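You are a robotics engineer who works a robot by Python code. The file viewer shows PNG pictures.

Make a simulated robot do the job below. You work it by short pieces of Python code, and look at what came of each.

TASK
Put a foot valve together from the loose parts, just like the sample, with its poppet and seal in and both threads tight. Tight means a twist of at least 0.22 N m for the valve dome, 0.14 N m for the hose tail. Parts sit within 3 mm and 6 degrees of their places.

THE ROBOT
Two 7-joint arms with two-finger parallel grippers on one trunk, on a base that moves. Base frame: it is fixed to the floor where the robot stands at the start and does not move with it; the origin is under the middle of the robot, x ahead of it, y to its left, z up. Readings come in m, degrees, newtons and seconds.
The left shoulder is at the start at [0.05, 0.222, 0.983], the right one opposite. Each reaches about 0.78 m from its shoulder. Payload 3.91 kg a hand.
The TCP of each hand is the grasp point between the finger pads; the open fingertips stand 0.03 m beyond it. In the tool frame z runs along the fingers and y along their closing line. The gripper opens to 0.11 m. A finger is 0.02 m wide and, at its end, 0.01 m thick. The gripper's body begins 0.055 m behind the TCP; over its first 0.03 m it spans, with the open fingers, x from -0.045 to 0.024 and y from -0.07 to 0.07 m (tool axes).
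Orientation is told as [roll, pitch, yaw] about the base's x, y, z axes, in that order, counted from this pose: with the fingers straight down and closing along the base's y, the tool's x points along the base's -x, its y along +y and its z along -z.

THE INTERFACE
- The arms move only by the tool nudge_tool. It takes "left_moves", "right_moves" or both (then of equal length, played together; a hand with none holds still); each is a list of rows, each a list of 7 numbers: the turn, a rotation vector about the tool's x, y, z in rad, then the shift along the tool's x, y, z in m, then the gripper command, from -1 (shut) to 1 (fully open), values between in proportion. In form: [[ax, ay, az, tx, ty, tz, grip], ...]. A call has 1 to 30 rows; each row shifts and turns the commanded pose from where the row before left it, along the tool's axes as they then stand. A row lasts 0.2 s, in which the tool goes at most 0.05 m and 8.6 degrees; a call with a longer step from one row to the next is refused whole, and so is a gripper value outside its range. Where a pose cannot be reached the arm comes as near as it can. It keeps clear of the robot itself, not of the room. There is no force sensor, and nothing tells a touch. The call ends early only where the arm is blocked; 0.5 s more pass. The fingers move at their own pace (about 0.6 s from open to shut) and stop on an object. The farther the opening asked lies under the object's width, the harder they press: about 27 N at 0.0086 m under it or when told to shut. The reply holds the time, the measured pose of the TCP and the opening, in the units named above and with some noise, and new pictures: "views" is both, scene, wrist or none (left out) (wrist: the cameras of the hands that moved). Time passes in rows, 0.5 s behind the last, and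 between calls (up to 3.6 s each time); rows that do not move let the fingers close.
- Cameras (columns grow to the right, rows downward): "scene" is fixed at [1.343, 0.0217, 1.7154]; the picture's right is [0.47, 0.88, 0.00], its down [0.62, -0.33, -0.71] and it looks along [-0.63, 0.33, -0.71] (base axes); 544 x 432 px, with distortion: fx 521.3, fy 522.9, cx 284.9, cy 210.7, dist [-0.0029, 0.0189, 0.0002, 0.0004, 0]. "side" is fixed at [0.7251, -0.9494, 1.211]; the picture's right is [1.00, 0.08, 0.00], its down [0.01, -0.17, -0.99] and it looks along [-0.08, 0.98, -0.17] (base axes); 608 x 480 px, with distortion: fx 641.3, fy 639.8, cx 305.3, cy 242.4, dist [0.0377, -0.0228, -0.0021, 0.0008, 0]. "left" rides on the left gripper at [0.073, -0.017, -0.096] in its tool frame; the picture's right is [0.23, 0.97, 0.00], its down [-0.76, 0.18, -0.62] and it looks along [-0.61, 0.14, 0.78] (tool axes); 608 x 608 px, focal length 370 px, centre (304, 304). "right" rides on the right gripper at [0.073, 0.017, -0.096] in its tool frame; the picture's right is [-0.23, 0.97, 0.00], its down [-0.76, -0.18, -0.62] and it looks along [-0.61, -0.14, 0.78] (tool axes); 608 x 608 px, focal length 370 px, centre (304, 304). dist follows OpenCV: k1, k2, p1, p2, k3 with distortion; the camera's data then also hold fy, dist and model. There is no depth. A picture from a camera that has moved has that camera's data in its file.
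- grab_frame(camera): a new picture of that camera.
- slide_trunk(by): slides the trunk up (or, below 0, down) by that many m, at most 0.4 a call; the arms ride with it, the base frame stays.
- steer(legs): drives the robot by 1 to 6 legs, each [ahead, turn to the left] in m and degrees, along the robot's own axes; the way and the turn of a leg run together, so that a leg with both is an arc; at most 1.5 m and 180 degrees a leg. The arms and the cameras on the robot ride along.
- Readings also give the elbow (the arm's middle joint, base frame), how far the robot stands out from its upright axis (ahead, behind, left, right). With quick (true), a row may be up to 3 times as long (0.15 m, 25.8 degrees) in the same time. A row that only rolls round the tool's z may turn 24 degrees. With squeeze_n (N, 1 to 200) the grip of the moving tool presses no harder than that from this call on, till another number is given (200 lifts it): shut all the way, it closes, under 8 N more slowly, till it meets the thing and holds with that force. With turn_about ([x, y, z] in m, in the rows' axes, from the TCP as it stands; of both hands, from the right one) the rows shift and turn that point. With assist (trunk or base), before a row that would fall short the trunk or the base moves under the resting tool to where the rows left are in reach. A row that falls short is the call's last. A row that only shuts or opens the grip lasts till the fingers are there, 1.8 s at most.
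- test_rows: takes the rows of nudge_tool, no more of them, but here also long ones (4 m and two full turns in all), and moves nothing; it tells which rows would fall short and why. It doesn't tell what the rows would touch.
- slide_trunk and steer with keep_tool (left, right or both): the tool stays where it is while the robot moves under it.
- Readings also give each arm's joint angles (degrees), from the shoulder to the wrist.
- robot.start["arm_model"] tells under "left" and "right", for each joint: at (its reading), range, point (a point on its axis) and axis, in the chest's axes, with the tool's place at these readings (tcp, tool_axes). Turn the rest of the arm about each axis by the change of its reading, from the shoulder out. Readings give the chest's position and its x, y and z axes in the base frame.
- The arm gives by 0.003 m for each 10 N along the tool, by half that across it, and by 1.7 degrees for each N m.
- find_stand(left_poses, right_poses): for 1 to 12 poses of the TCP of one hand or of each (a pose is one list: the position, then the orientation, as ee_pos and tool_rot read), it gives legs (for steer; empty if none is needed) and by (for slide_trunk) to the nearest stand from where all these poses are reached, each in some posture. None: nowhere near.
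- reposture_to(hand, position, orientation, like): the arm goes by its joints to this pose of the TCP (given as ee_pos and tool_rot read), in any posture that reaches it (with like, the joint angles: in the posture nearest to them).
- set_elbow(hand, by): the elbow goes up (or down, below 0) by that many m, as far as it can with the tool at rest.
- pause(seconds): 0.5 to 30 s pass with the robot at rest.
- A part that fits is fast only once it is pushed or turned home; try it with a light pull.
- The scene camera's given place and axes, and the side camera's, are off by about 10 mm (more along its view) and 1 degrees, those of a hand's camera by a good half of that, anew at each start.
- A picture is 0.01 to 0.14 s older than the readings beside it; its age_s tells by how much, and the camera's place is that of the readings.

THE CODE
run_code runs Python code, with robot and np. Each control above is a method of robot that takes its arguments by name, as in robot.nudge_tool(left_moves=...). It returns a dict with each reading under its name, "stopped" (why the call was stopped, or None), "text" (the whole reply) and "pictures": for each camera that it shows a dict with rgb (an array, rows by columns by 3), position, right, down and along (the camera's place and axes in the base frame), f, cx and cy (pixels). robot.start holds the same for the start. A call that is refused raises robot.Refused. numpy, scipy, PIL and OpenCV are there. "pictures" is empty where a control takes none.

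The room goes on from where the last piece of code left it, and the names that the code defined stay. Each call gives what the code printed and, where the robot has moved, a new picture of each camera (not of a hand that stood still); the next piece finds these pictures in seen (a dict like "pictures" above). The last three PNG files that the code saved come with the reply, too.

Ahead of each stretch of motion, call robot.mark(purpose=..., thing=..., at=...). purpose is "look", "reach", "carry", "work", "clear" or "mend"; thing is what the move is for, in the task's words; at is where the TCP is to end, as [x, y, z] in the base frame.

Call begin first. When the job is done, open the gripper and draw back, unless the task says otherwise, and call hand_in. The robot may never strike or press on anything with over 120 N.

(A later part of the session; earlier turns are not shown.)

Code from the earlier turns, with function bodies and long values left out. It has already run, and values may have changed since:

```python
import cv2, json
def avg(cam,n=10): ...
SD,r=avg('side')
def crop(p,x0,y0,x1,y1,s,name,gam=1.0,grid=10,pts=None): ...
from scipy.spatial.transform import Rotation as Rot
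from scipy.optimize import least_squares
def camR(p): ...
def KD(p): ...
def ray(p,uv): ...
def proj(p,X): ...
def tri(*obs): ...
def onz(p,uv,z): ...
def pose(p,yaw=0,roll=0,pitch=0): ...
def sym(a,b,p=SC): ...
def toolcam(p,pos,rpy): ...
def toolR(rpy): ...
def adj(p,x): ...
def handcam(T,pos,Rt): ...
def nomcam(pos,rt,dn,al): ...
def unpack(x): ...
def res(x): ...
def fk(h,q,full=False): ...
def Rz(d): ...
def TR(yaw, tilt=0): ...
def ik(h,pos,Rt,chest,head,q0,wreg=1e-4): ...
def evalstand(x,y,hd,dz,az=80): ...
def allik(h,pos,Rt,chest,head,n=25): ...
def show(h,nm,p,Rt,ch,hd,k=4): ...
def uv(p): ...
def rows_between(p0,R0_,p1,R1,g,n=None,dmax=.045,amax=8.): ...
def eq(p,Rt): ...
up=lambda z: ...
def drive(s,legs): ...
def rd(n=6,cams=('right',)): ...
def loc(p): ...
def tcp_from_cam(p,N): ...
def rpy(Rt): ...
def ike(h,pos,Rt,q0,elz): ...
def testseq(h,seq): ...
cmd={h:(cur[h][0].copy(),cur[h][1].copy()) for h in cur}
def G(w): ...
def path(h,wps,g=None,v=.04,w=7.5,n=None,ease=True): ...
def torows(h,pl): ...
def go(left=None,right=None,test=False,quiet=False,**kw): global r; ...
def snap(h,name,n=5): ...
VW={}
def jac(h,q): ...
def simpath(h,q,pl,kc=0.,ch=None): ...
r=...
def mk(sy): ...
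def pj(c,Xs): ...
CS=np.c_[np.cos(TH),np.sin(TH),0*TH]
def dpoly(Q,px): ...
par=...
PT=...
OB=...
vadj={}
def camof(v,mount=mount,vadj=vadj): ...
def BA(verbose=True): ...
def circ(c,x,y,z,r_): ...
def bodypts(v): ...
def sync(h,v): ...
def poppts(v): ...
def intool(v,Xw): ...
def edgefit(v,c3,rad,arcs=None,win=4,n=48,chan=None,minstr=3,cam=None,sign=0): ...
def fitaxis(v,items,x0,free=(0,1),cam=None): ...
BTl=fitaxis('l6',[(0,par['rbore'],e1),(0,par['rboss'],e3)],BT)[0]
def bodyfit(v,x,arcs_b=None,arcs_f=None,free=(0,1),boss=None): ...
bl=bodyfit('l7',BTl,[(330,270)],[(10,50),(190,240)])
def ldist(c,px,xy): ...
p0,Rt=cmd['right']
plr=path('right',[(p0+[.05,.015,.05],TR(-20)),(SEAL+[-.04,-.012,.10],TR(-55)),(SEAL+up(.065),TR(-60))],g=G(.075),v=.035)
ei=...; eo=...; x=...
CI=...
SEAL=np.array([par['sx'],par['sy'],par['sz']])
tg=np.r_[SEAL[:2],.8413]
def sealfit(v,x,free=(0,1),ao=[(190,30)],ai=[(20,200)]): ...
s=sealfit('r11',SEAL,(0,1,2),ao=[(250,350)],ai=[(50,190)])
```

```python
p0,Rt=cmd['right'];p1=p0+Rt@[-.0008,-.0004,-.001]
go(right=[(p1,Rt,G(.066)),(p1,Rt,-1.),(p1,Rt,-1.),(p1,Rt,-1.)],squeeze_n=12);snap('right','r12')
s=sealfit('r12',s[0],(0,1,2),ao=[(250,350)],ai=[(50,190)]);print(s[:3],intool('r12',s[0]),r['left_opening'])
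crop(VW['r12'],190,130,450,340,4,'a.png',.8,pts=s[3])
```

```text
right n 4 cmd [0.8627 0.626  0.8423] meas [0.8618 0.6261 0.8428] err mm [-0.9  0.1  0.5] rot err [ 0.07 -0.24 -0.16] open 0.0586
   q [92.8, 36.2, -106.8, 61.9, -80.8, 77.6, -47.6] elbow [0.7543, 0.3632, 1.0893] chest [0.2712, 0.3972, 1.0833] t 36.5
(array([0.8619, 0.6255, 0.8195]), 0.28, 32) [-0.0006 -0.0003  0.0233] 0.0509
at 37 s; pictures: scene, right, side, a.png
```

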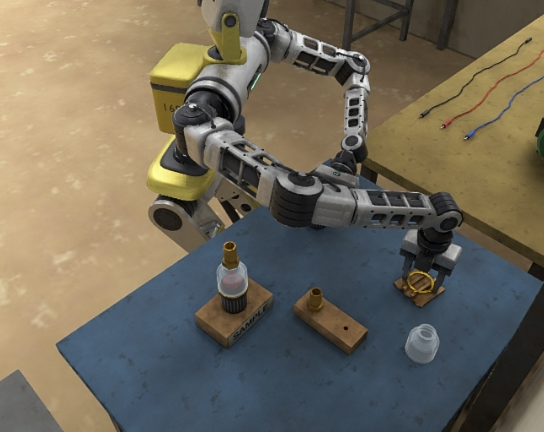

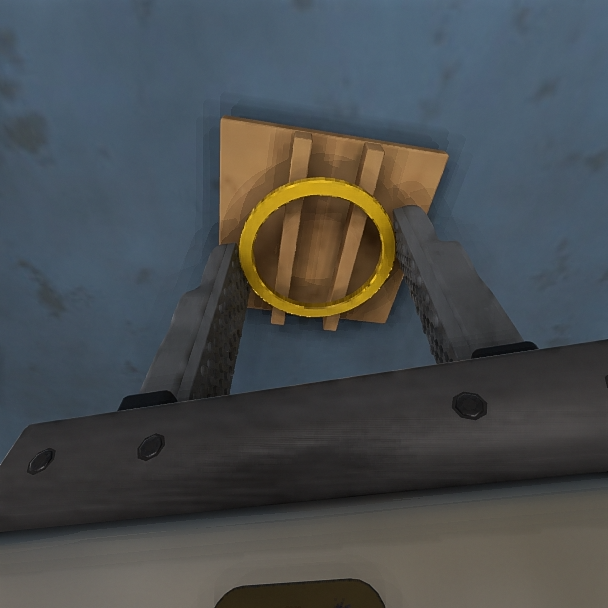

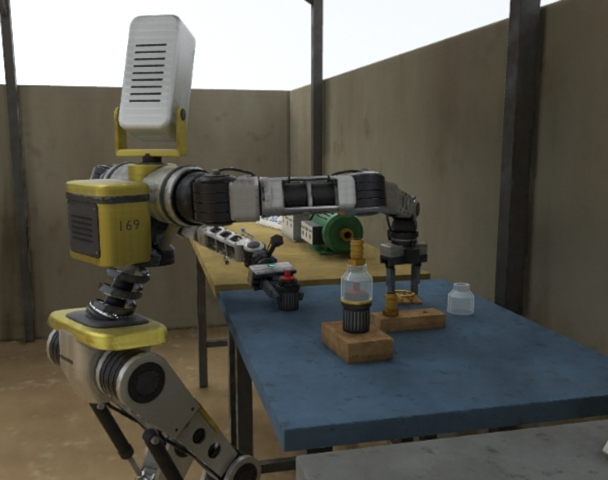

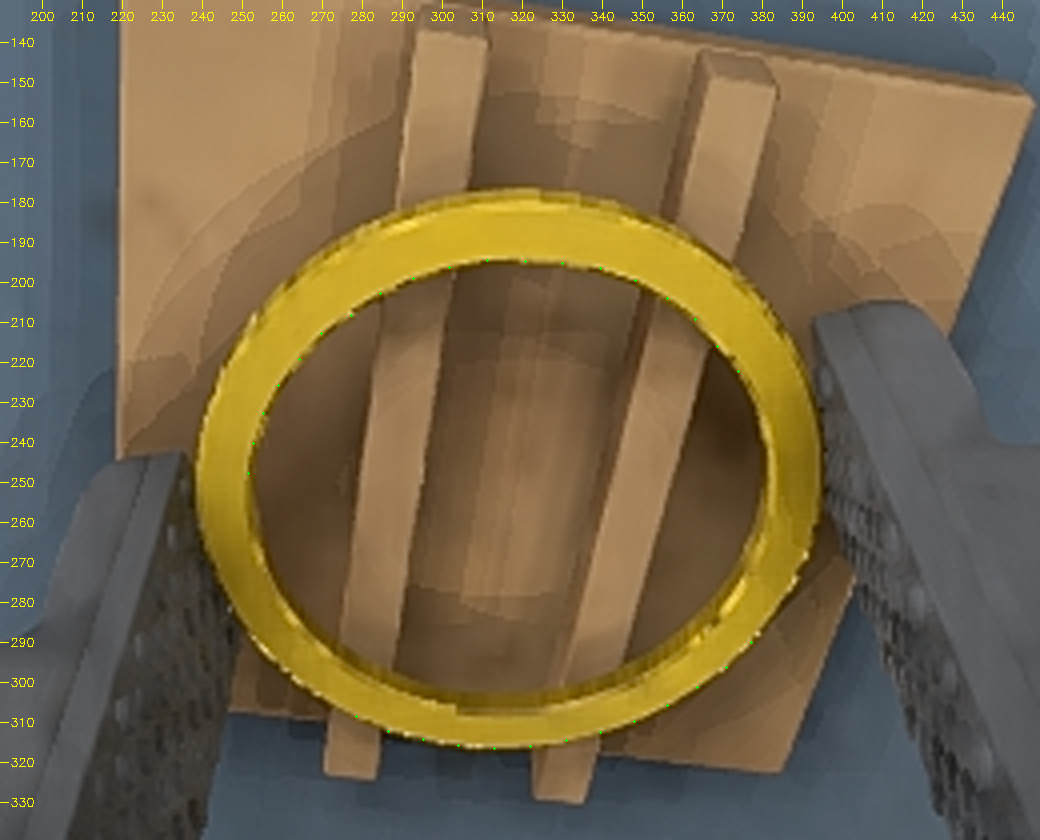

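```python
lc=camof('l9')['position'];print(lc,lc-BTl,np.degrees(np.arctan2(*(lc-BTl)[[1,0]])))
o_,d_=ray(camof('sd'),(275,235));print('cam top',o_+d_*(lc[1]+.02-o_[1])/d_[1])
BR=np.array([.5825,.531,0])
p0=cmd['right'][0];YS=-25
wps=[(p0+up(.035),TR(-60)),(p0+[-.06,-.02,.09],TR(-53)),(BR+[.045,.015,.962],TR(YS)),(BR+up(.938),TR(YS)),(BR+up(.909),TR(YS))]
print(go(right=path('right',wps+[(BR+up(.883),TR(YS))],v=.03),test=True))
robot.mark(purpose='carry',thing='seal',at=list(BR+up(.885)))
go(right=path('right',wps,v=.028));snap('right','r13');snap('left','l13')
crop(VW['r13'],200,130,440,340,4,'a.png',.7)
crop(VW['l13'],180,0,500,300,3,'b.png',.6)
```

```text
[0.5528 0.6113 0.9324] [-0.0294  0.0808  0.0608] 109.99993850444567
cam top [0.5427 0.6313 0.9607]
every row is in reach
right n 16 cmd [0.5825 0.531  0.909 ] meas [0.5829 0.5303 0.9066] err mm [ 0.4 -0.7 -2.4] rot err [-0.13 -0.04 -0.2 ] open 0.0586
   q [107.5, 45.7, -105.4, 132.7, -82.8, 79.9, -22.2] elbow [0.7577, 0.3134, 1.1439] chest [0.2711, 0.3958, 1.0828] t 40.1
at 40 s; pictures: scene, right, side, a.png, b.png
```

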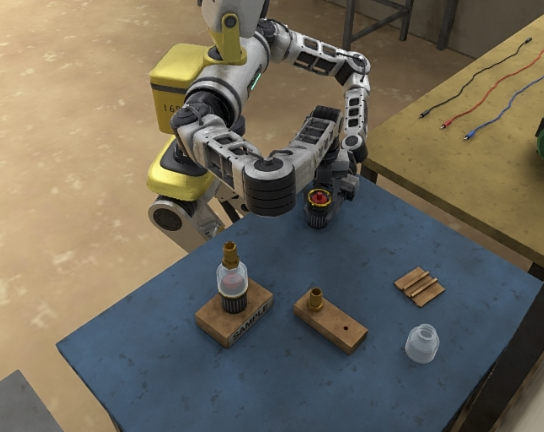

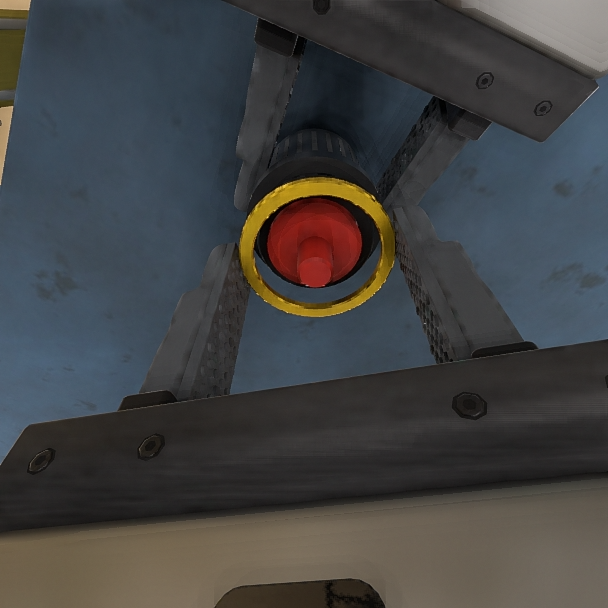

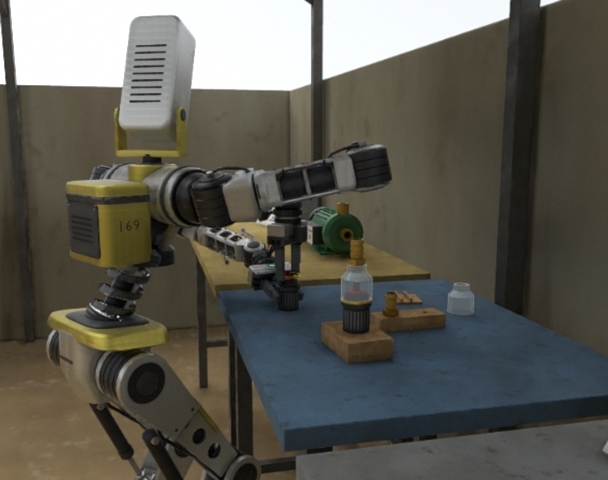

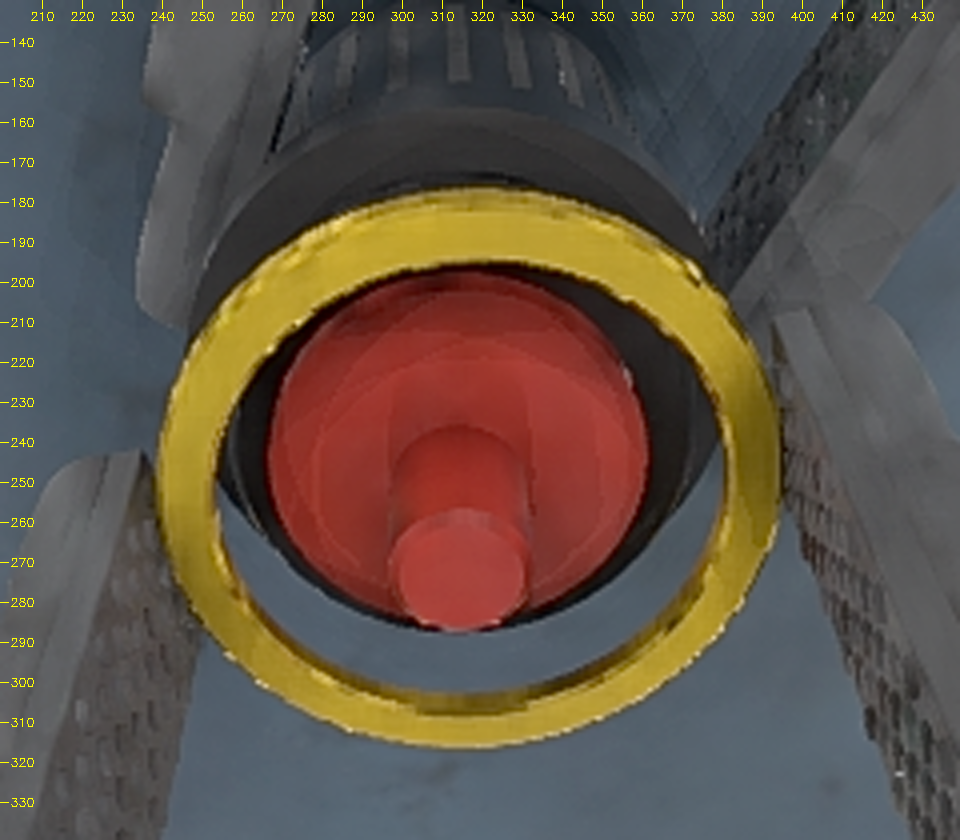

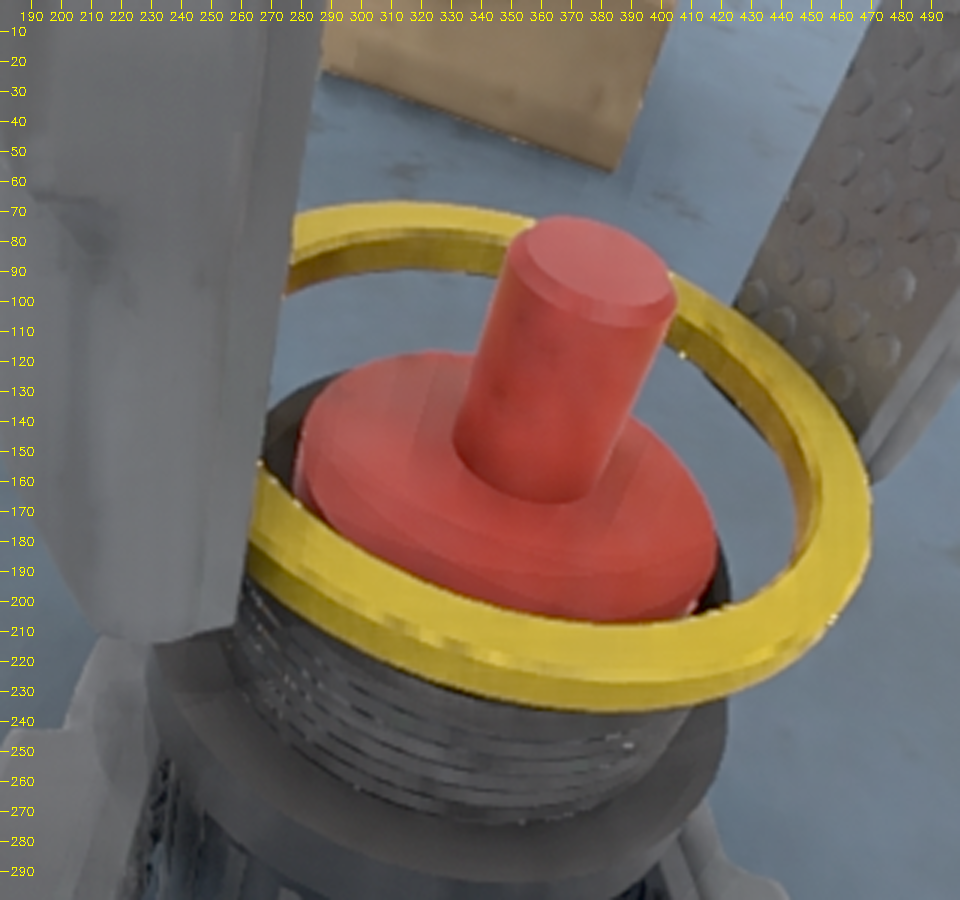

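```python
def fit5(v,items,x0,cam=None):
    c=cam or camof(v)
    def f(z):
        Rm=Rot.from_rotvec([z[3],z[4],0]).as_matrix()
        return np.concatenate([dpoly(pj(c,z[:3]+(up(dz)+rr*CS)@Rm.T),px) for dz,rr,px in items])
    s=least_squares(f,np.r_[x0,0,0],loss='soft_l1',f_scale=.5,x_scale=[.001]*3+[.02]*2)
    return s.x[:3],np.degrees(s.x[3:]).round(1),round(float(np.median(np.abs(s.fun))),2)
v='r13';x=VW[v]['tcp']+VW[v]['Rt']@[-.0006,-.0003,.0233]
eo=edgefit(v,x,par['sro'],arcs=[(265,35)],win=3,sign=-1,minstr=8);ei=edgefit(v,x,par['sri'],arcs=[(65,220)],win=3,sign=1,minstr=8)
it=[(0,par['sro'],eo),(0,par['sri'],ei)];print('seal R',fitaxis(v,it,x,(0,1,2)),fit5(v,it,x))
x=np.array([.5825,.531,.8755])
for win in(6,3):
    ep=edgefit(v,x,par['prd'],arcs=[(190,100)],win=win,sign=-1);x,m,n=fitaxis(v,[(0,par['prd'],ep)],x,(0,1,2) if win==3 else (0,1))
print('poppet R',x,m,n,fitaxis(v,[(0,par['prd'],ep)],[.58,.53,.8755]))
v='l13'
it=[(0,par['sro'],np.array([(290,68.5),(320,66.7),(350,71.5),(410,95),(440,120),(462,148),(470,175)])),(0,par['sri'],np.array([(275,162),(300,179.5),(340,198),(380,206.3),(410,205),(440,192),(453,165),(430,128),(320,76),(290,79.5)]))]
print('seal L',fitaxis(v,it,[.582,.53,.885],(0,1,2)),fit5(v,it,[.582,.53,.885]))
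sl=fitaxis(v,it,[.582,.53,.885],(0,1,2))[0]
print('thick',fitaxis(v,[(0,par['sro'],np.array([(280,203),(310,220),(350,233.5),(385,237)]))],sl,(2,)))
x=bl[0];e1=edgefit(v,x+up(par['zf1']-par['bz']),par['rf'],arcs=[(10,50),(190,225)],win=3);print('body L',fitaxis(v,[(par['zf1']-par['bz'],par['rf'],e1)],x))
x=np.array([.582,.5305,.8755]);e1=edgefit('l9',x,par['prd'],arcs=[(200,250),(310,20)],win=5,sign=-1);e2=edgefit('l9',x-up(.0038),par['prd'],arcs=[(40,180)],win=5,sign=-1)
print('pop L',fitaxis('l9',[(0,par['prd'],e1),(-.0038,par['prd'],e2)],x))
```

```text
seal R (array([0.5836, 0.5298, 0.883 ]), 0.47, 38) (array([0.5838, 0.5298, 0.8826]), array([-1.7,  0.4]), 0.29)
poppet R [0.5815 0.5298 0.8778] 0.06 35 (array([0.5828, 0.5289, 0.8755]), 0.6, 35)
seal L (array([0.5827, 0.5301, 0.8827]), 0.38, 17) (array([0.5827, 0.5304, 0.8828]), array([0.2, 0.1]), 0.53)
thick (array([0.5827, 0.5301, 0.8263]), 7.78, 4)
body L (array([0.5826, 0.5296, 0.8717]), 0.51, 4)
pop L (array([0.5816, 0.5303, 0.8755]), 0.38, 29)
at 40 s; pictures: none, as the robot has not moved
```

```python
p0,Rt=cmd['right'];d=np.array([-0.0011,0.0003,0])
go(right=[(p0+d+up(-z),Rt,-1.) for z in(.001,.005,.009,.013,.016,.0185)]);snap('right','r14');snap('left','l14')
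crop(VW['r14'],200,130,440,340,4,'a.png',.7)
crop(VW['l14'],170,50,480,340,3,'b.png',.6)
```

```text
right n 6 cmd [0.5814 0.5313 0.8905] meas [0.5815 0.5341 0.8935] err mm [0.1 2.8 3. ] rot err [-0.12 -0.18 -0.32] open 0.0585
   q [105.6, 44.7, -106.4, 132.4, -85.3, 78.8, -21.2] elbow [0.761, 0.3168, 1.1374] chest [0.2709, 0.3957, 1.0829] t 41.7
at 42 s; pictures: scene, right, side, a.png, b.png
```

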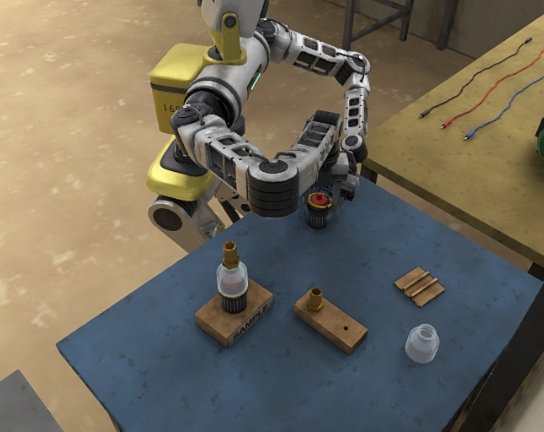

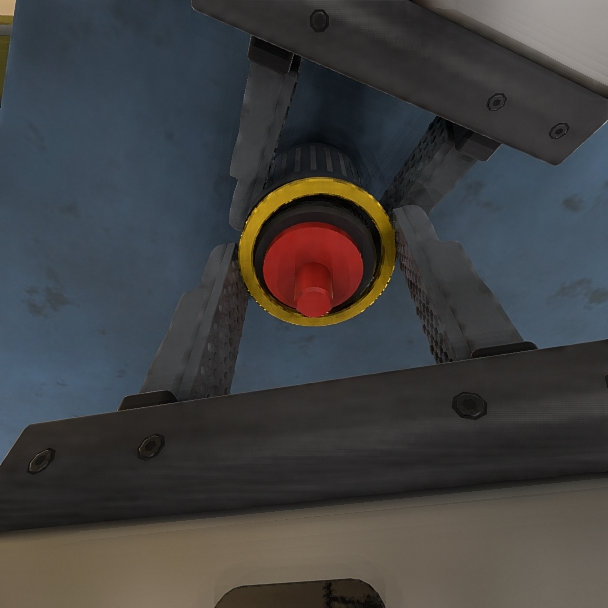

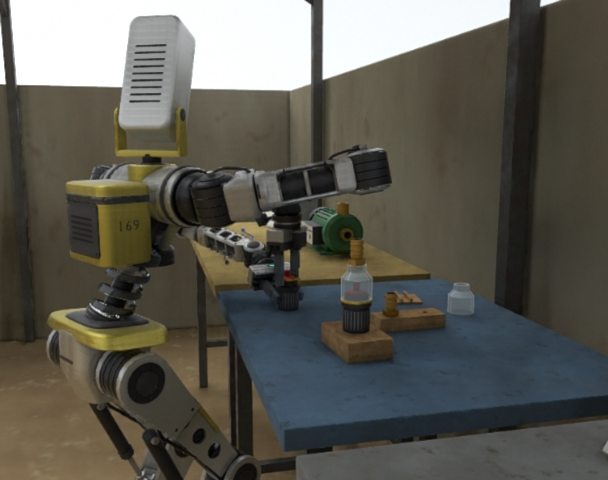

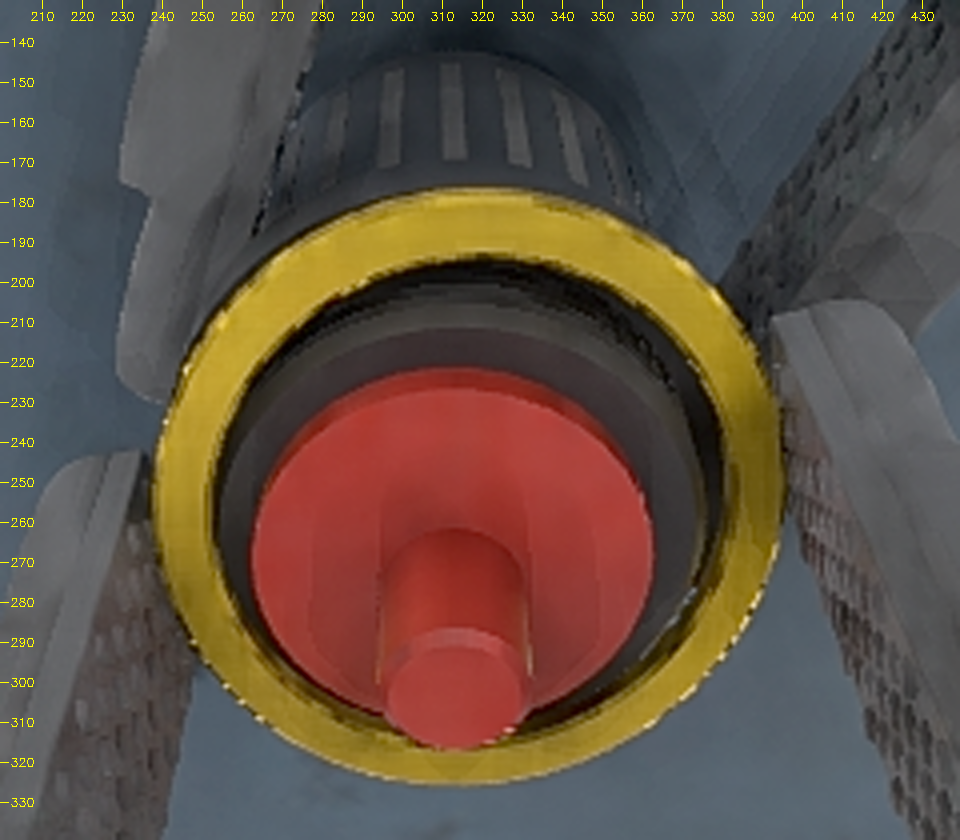

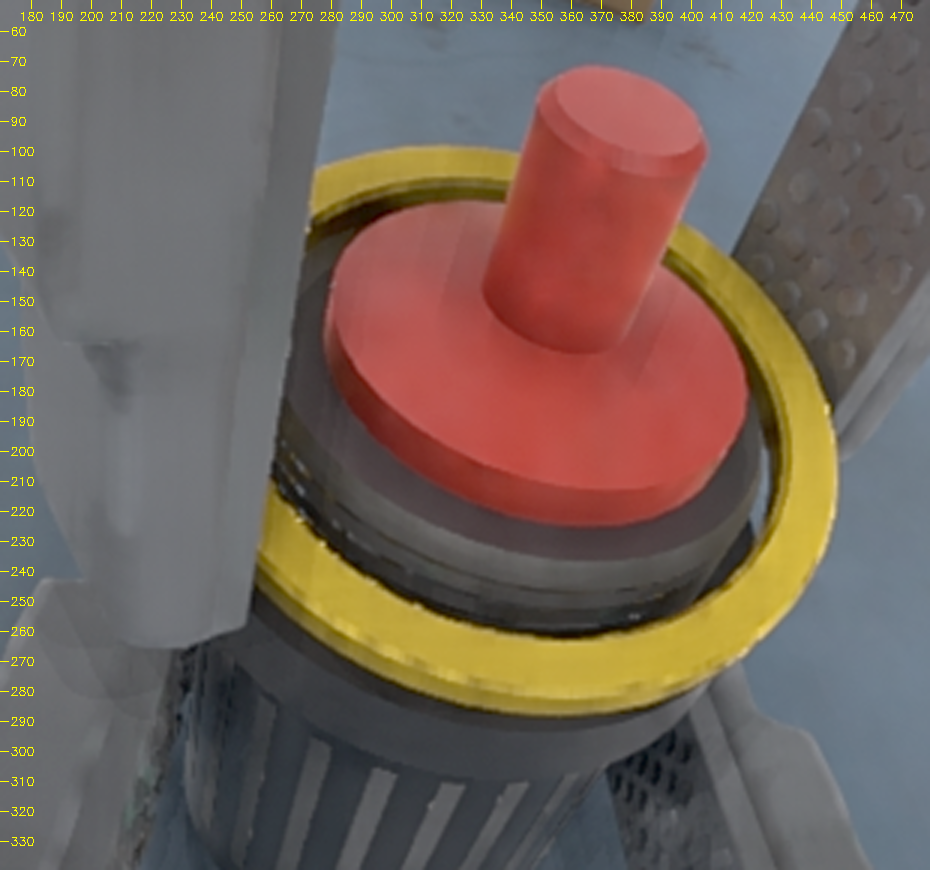

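```python
print(r['right_ee_pos'],r['right_tool_rot'])
v='r14'
itR=[(0,par['sro'],np.array([(237.3,255),(243,281),(260,306),(285,321),(315,326),(345,320.5),(375,300),(392,272),(396,245)])),(0,par['sri'],np.array([(252,250),(259,228),(280,206),(300,197),(322,194),(350,201),(372,221),(380.5,245)]))]
a=fit5(v,itR,[.582,.532,.87]);print('seal R',a,intool(v,a[0]))
x=onz(camof(v),(312,268),.8765)
for win in(8,3):
    ep=edgefit(v,x,par['prd'],arcs=[(220,280),(10,80)],win=win,sign=-1);ep2=edgefit(v,x-up(.0038),par['prd'],arcs=[(100,190)],win=win,sign=-1);x,m,n=fitaxis(v,[(0,par['prd'],ep),(-.0038,par['prd'],ep2)],x,(0,1,2) if win==3 else (0,1))
print('poppet R',x,m,n,intool(v,x))
v='l14'
itL=[(0,par['sro'],np.array([(280,104.5),(300,99.5),(320,98),(340,100.5),(400,127),(425,150),(442,177),(449,205),(445,228)])),(0,par['sri'],np.array([(262,213),(290,239),(320,254.5),(355,262),(390,256),(418,237),(433,200),(420,163),(325,109),(295,112)]))]
print('seal L',fit5(v,itL,[.582,.532,.87]))
```

```text
[0.5811, 0.5348, 0.893] [-0.1, -0.2, -25.2]
seal R (array([0.582 , 0.5336, 0.8727]), array([-7.3, -4.7]), 0.2) [-0.0006 -0.0003  0.0208]
poppet R [0.5826 0.5309 0.8771] 0.06 28 [-0.0023 -0.0024  0.0164]
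seal L (array([0.5807, 0.5335, 0.8723]), array([-7.1, -3.9]), 0.45)
at 42 s; pictures: none, as the robot has not moved
```

```python
robot.mark(purpose='mend',thing='seal',at=[.5825,.531,.885])
p0,Rt=cmd['right'];d=np.array([0.0006,-0.0006,0])
go(right=[(p0+up(.004),Rt,-1.),(p0+d+up(.007),Rt,-1.)]);snap('right','r15');snap('left','l15')
def ringfit(v,x,rot,ao,ai,win=(5,2.5)):
    from scipy.ndimage import map_coordinates
    c=camof(v)
    for w in win:
        Rm=Rot.from_rotvec(np.radians([rot[0],rot[1],0])).as_matrix();c2=dict(c);c2['position']=x+Rm.T@(c['position']-x)
        for k in('right','down','along'): c2[k]=Rm.T@c[k]
        eo=edgefit(v,x,par['sro'],arcs=ao,win=w,sign=-1,minstr=8,cam=c2);ei=edgefit(v,x,par['sri'],arcs=ai,win=w,sign=1,minstr=8,cam=c2)
        x,rot,m=fit5(v,[(0,par['sro'],eo),(0,par['sri'],ei)],x)
    return x,rot,m,np.vstack([eo,ei])
def popfitR(v,x):
    for win in(8,3):
        ep=edgefit(v,x,par['prd'],arcs=[(220,280),(10,80)],win=win,sign=-1);ep2=edgefit(v,x-up(.0038),par['prd'],arcs=[(100,190)],win=win,sign=-1);x,m,n=fitaxis(v,[(0,par['prd'],ep),(-.0038,par['prd'],ep2)],x,(0,1,2) if win==3 else (0,1))
    return x,m
v='r15';s=ringfit(v,VW[v]['tcp']+VW[v]['Rt']@[-.0006,-.0003,.0208],(-7,-4.5),[(240,45)],[(65,220)]);pp=popfitR(v,np.array([.5822,.5303,.877]));print(s[:3],intool(v,s[0]),pp,'need',pp[0]+[.0004,.0002,0]-s[0])
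crop(VW['r15'],200,130,440,340,4,'a.png',.7,pts=s[3])
crop(VW['l15'],170,50,480,340,3,'b.png',.6)
```

```text
right n 2 cmd [0.582  0.5307 0.8975] meas [0.5807 0.5327 0.8999] err mm [-1.3  2.   2.4] rot err [ 0.01 -0.18 -0.29] open 0.0583
   q [106.2, 45.0, -105.8, 132.5, -84.4, 79.3, -21.5] elbow [0.7621, 0.3129, 1.1372] chest [0.2711, 0.3959, 1.0828] t 42.6
(array([0.5818, 0.5322, 0.8783]), array([-9.6, -4.9]), 0.25) [-0.0011 -0.      0.0216] (array([0.5837, 0.5281, 0.8755]), 0.41) need [ 0.0023 -0.0039 -0.0028]
at 43 s; pictures: scene, right, side, a.png, b.png
```

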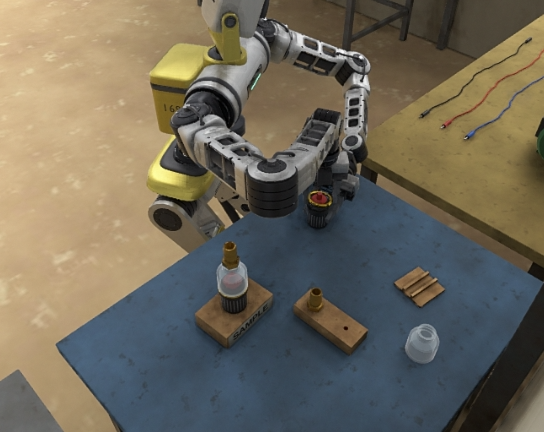

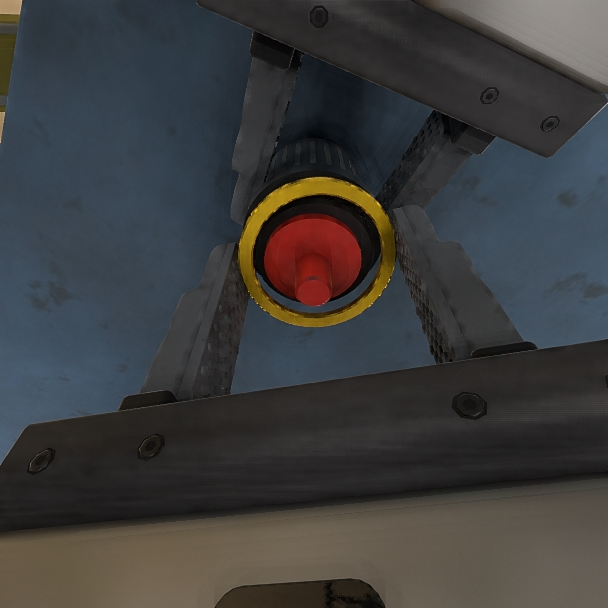

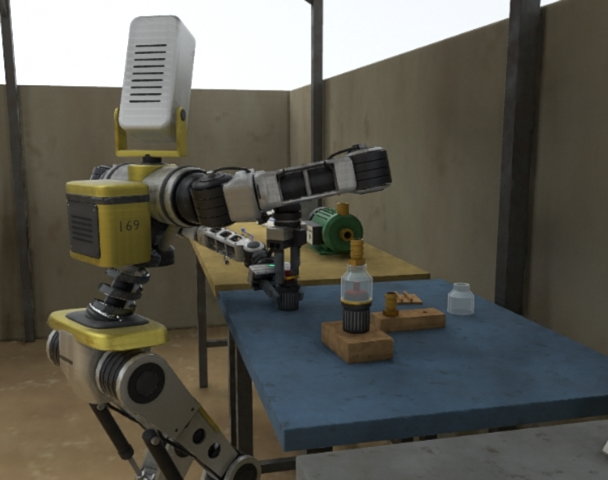

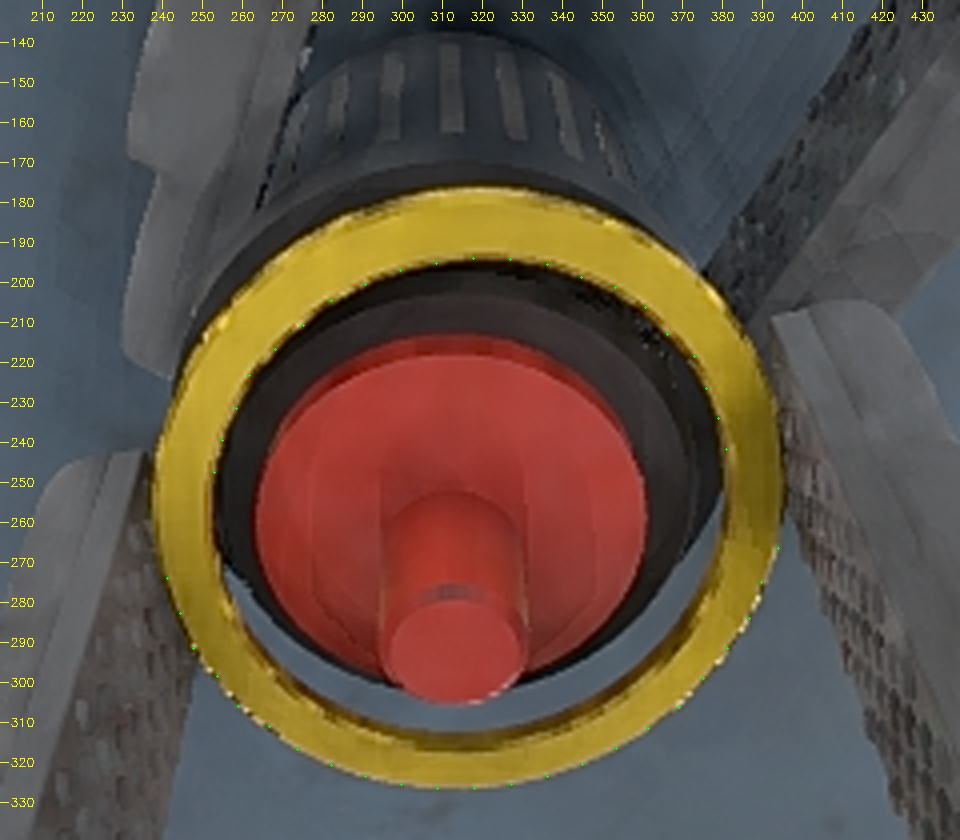

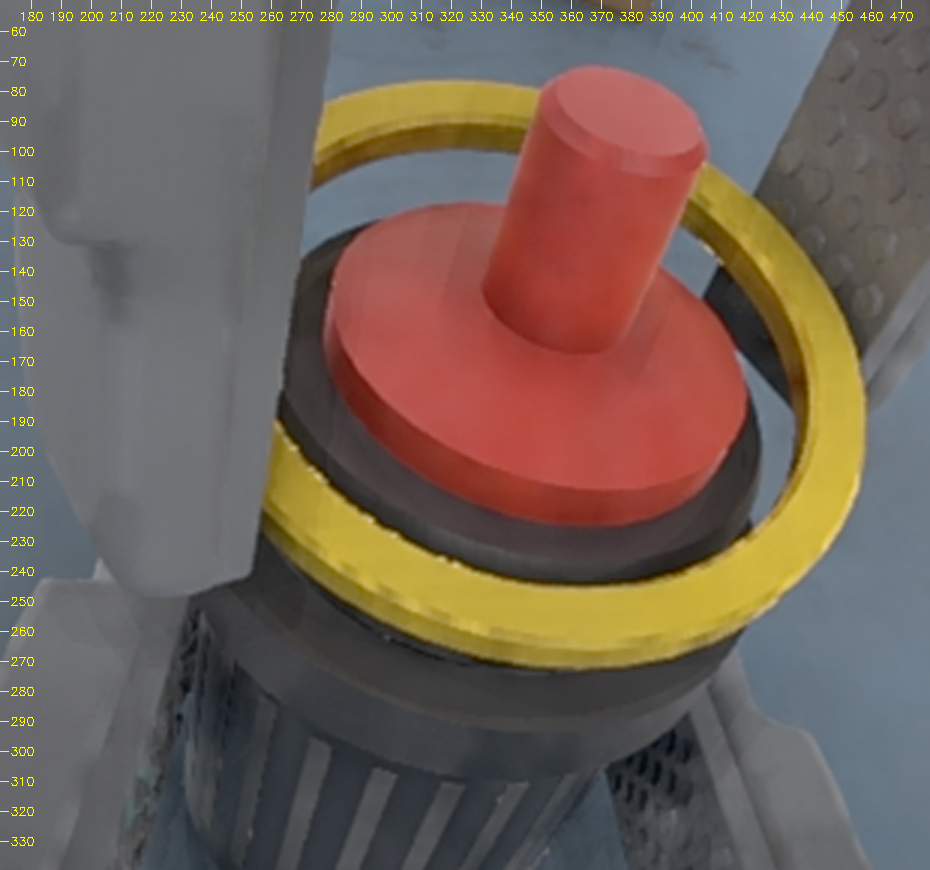

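```python
print(r['text'])
def popfitR(v,x):
    x=np.array(x,float);x[:2]=onz(camof(v),redc(v),x[2]+.003)[:2]
    for win in(5,3,2):
        ep=edgefit(v,x,par['prd'],arcs=[(225,285),(0,65)],win=win,sign=-1);ep2=edgefit(v,x-up(.0038),par['prd'],arcs=[(100,190)],win=win,sign=-1);x,m,n=fitaxis(v,[(0,par['prd'],ep),(-.0038,par['prd'],ep2)],x,(0,1,2) if win<5 else (0,1))
    return x,m
def redc(v):
    a=VW[v]['rgb'].astype(int);m=(a[...,0]>1.9*a[...,1])&(a[...,0]>70);ys,xs=np.nonzero(m);return xs.mean(),ys.mean()
pp=popfitR('r15',[.582,.53,.877]);print(pp,'need R',pp[0]+[.0004,.0002,0]-s[0])
sL=ringfit('l15',np.array([.5805,.533,.8775]),(-8,-4.5),[(170,255),(305,340)],[(80,255),(305,340)],win=(8,4,2.5));print(sL[:3],'need L',np.array([.582,.5305,0])-sL[0])
crop(VW['l15'],170,50,480,340,3,'b.png',.6,pts=sL[3])
```

```text
clock: 42.6
left_ee_pos: [0.5741, 0.5447, 0.8361]
left_tool_rot: [-1.1, 70.9, 120.7]
left_opening: 0.0509
left_joint angles: [66.8, 23.3, -98.6, 101.2, 135.7, -23.8, 102.4]
left_elbow: [0.2381, 0.8415, 0.9663]
right_ee_pos: [0.5799, 0.5339, 0.8989]
right_tool_rot: [0.1, 0.0, -25.1]
right_opening: 0.0583
right_joint angles: [106.2, 45.0, -105.8, 132.5, -84.4, 79.3, -21.5]
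right_elbow: [0.7621, 0.3129, 1.1372]
right joints allow a turn about the tool's z of: [190.0, -150.0]
trunk travel left (down, up): [-0.324, 0.158]
robot x, y, heading: [0.2674, 0.3985, 48.0]
stands out: [0.413, 0.293, 0.379, 0.484]
chest position: [0.2711, 0.3959, 1.0828]
chest axes: [[0.6703, 0.7421, 0.0], [-0.7421, 0.6703, 0.0], [0.0, 0.0, 1.0]]
(array([0.5786, 0.5325, 0.8774]), 0.57) need R [-0.0028  0.0005 -0.0009]
(array([0.5813, 0.5329, 0.8772]), array([-8.3, -4.4]), 0.99) need L [ 0.0007 -0.0024 -0.8772]
at 43 s; pictures: b.png
```

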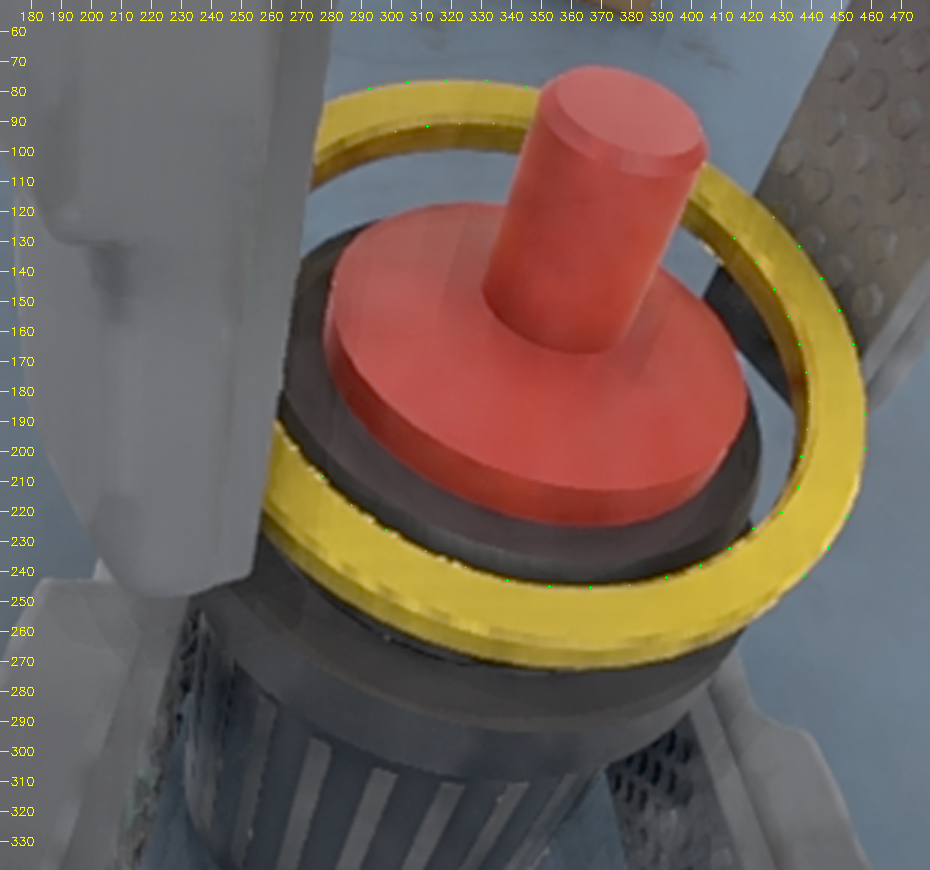

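```python
def redcont(v):
    a=cv2.resize(VW[v]['rgb'],None,fx=3,fy=3,interpolation=cv2.INTER_CUBIC).astype(float);m=((a[...,0]-a[...,1])>28)&(a[...,0]>1.8*a[...,1])
    cs,_=cv2.findContours(m.astype(np.uint8),cv2.RETR_EXTERNAL,cv2.CHAIN_APPROX_NONE);c=max(cs,key=len)[:,0];return ((c+.5)/3-.5)[::8]
def hull(c,circs):
    Q=np.vstack([pj(c,np.array(x)+rr*CS) for x,rr in circs]).astype(np.float32);H=cv2.convexHull(Q)[:,0].astype(float);return np.vstack([H,H[:1]])
def popfitR(v,x=(.582,.53,.8765),free=(0,1,2)):
    c=camof(v);pts=redcont(v);cy=np.median(pts[:,1]);cx=np.median(pts[:,0]);pts=pts[(pts[:,1]<cy)|(np.abs(pts[:,0]-cx)>24)];x0=np.array(x,float);free=list(free)
    def f(z):
        x=x0.copy();x[free]=z;return dpoly(hull(c,[(x,par['prd']),(x-up(.0038),par['prd'])]),pts)
    s=least_squares(f,x0[free],loss='soft_l1',f_scale=.5,x_scale=.001);x0[free]=s.x
    return x0,round(float(np.median(np.abs(s.fun))),2)
for v in('r13','r14','r15'): print(v,popfitR(v),intool(v,popfitR(v)[0]),VW[v]['tcp'])
print(s[:3])
```

```text
r13 (array([0.5815, 0.5298, 0.8781]), 0.19) [ 0.0011 -0.001   0.0286] [0.5829 0.5303 0.9066]
r14 (array([0.582 , 0.5313, 0.8783]), 0.18) [-0.0016 -0.0023  0.0152] [0.5815 0.5341 0.8935]
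r15 (array([0.5809, 0.5302, 0.879 ]), 0.16) [-0.0011 -0.0022  0.0209] [0.5807 0.5327 0.8999]
(array([0.5818, 0.5322, 0.8783]), array([-9.6, -4.9]), 0.25)
at 43 s; pictures: none, as the robot has not moved
```

```python
def about(pose,c_tool,rv_deg,d):
    p,Rt=pose;c=p+Rt@c_tool;Rn=Rot.from_rotvec(np.radians(rv_deg)).as_matrix()@Rt;return c+np.array(d)-Rn@c_tool,Rn
ct=np.array([-.0008,-.0002,.0215])
plr=[about(cmd['right'],ct,np.array([7,3.7,0])*k,np.array([.0006,-.0025,-.0005])*k)+(-1.,) for k in(.3,.7,1)]
go(right=plr);snap('right','r16');snap('left','l16')
def sealcheck(vr,vl,rot):
    s=ringfit(vr,VW[vr]['tcp']+VW[vr]['Rt']@ct,rot,[(240,45)],[(65,220)]);pp=popfitR(vr)
    print('R',s[:3],pp,'need',pp[0]+[.0004,.0002,0]-s[0]+[.001,-.0008,-.0023])
    x=np.array([.5816,.5303,.8755])+s[0]-pp[0]-[.001,-.0008,-.0023]
    sL=ringfit(vl,x,s[1],[(170,255),(305,340)],[(80,255),(305,340)],win=(8,4,2.5));print('L',sL[:3],'need',np.array([.582,.5305,.8616])-sL[0])
    crop(VW[vr],200,130,440,340,4,'a.png',.7,pts=s[3]);crop(VW[vl],170,50,480,340,3,'b.png',.6,pts=sL[3]);return s,sL
s,sL=sealcheck('r16','l16',(-2,-1))
```

```text
right n 3 cmd [0.584  0.5256 0.8969] meas [0.5835 0.5274 0.8984] err mm [-0.5  1.8  1.5] rot err [ 0.01  0.01 -0.15] open 0.0583
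   q [105.5, 52.9, -106.1, 136.8, -88.0, 72.9, -24.2] elbow [0.7643, 0.2745, 1.1303] chest [0.2694, 0.3961, 1.0841] t 43.6
R (array([0.5829, 0.5297, 0.8771]), array([-2.4, -1.2]), 0.36) (array([0.5818, 0.5301, 0.8786]), 0.22) need [ 0.0003 -0.0002 -0.0008]
L (array([0.5816, 0.5303, 0.877 ]), array([-1. , -0.5]), 0.56) need [ 0.0004  0.0002 -0.0154]
at 44 s; pictures: scene, right, side, a.png, b.png
```

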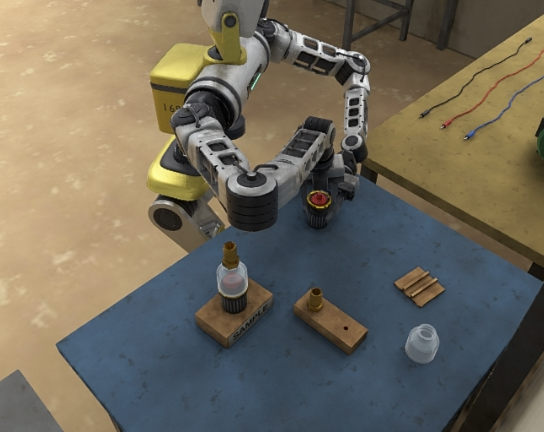

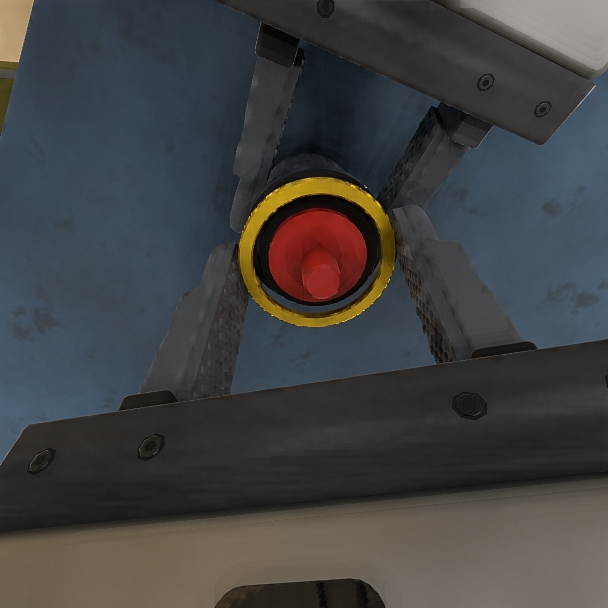

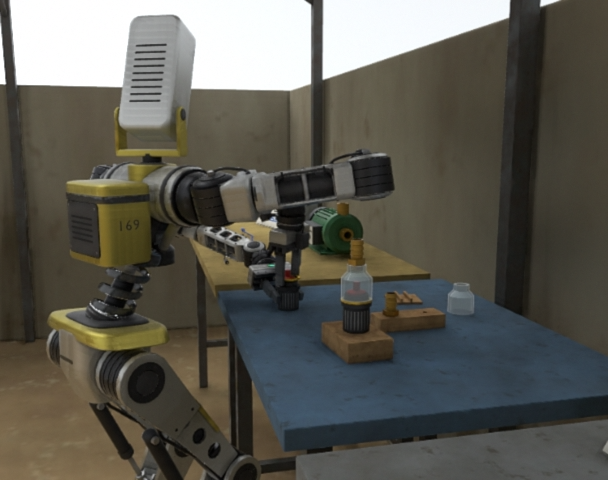

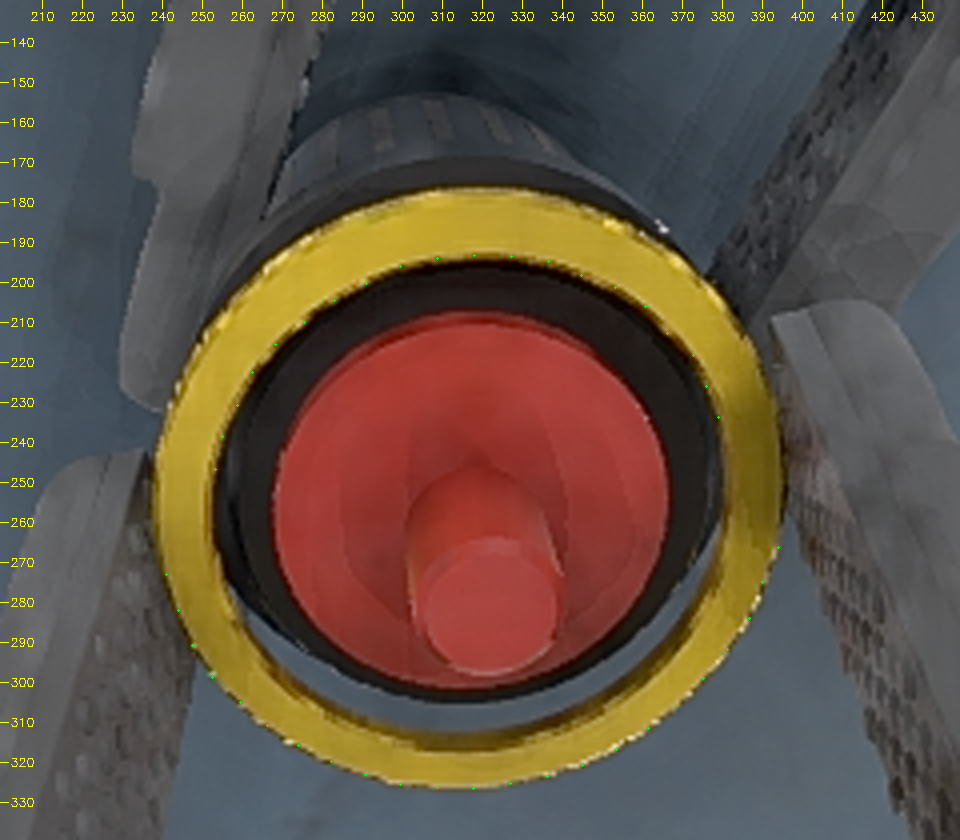

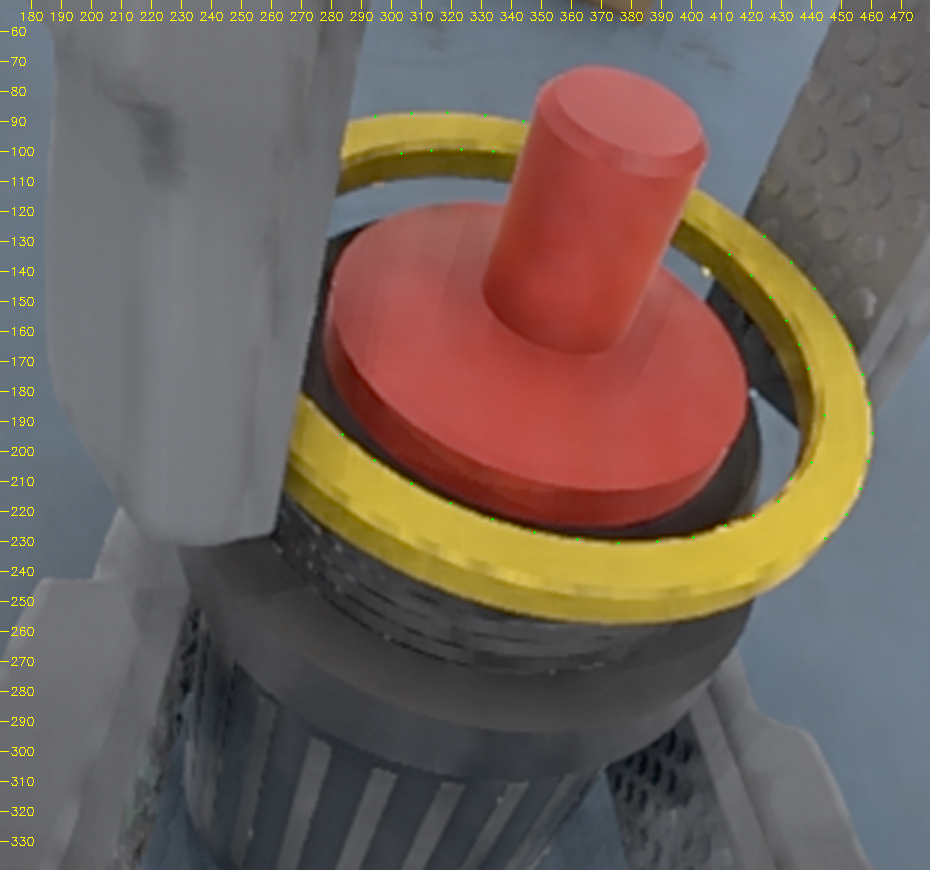

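```python
robot.mark(purpose='carry',thing='seal',at=[.5835,.5274,.891])
p0,Rt=cmd['right'];d=np.array([.0003,0,0])
go(right=[(p0+d+up(-z),Rt,-1.) for z in(.002,.0045,.007)]);snap('right','r17');snap('left','l17')
s,sL=sealcheck('r17','l17',(-2,-1))
```

```text
right n 3 cmd [0.5843 0.5256 0.8899] meas [0.5844 0.5275 0.8914] err mm [0.1 2.  1.5] rot err [ 0.08  0.2  -0.24] open 0.0583
   q [104.5, 53.1, -106.8, 136.7, -89.4, 72.2, -24.5] elbow [0.7644, 0.2704, 1.1289] chest [0.2691, 0.3961, 1.0841] t 44.4
R (array([0.5832, 0.5302, 0.8715]), array([-1.2,  0.5]), 0.21) (array([0.5817, 0.5306, 0.8783]), 0.17) need [-0.     -0.0002  0.0045]
L (array([0.5826, 0.53  , 0.8704]), array([-0.9, -0.2]), 0.2) need [-0.0006  0.0005 -0.0088]
at 44 s; pictures: scene, right, side, a.png, b.png
```

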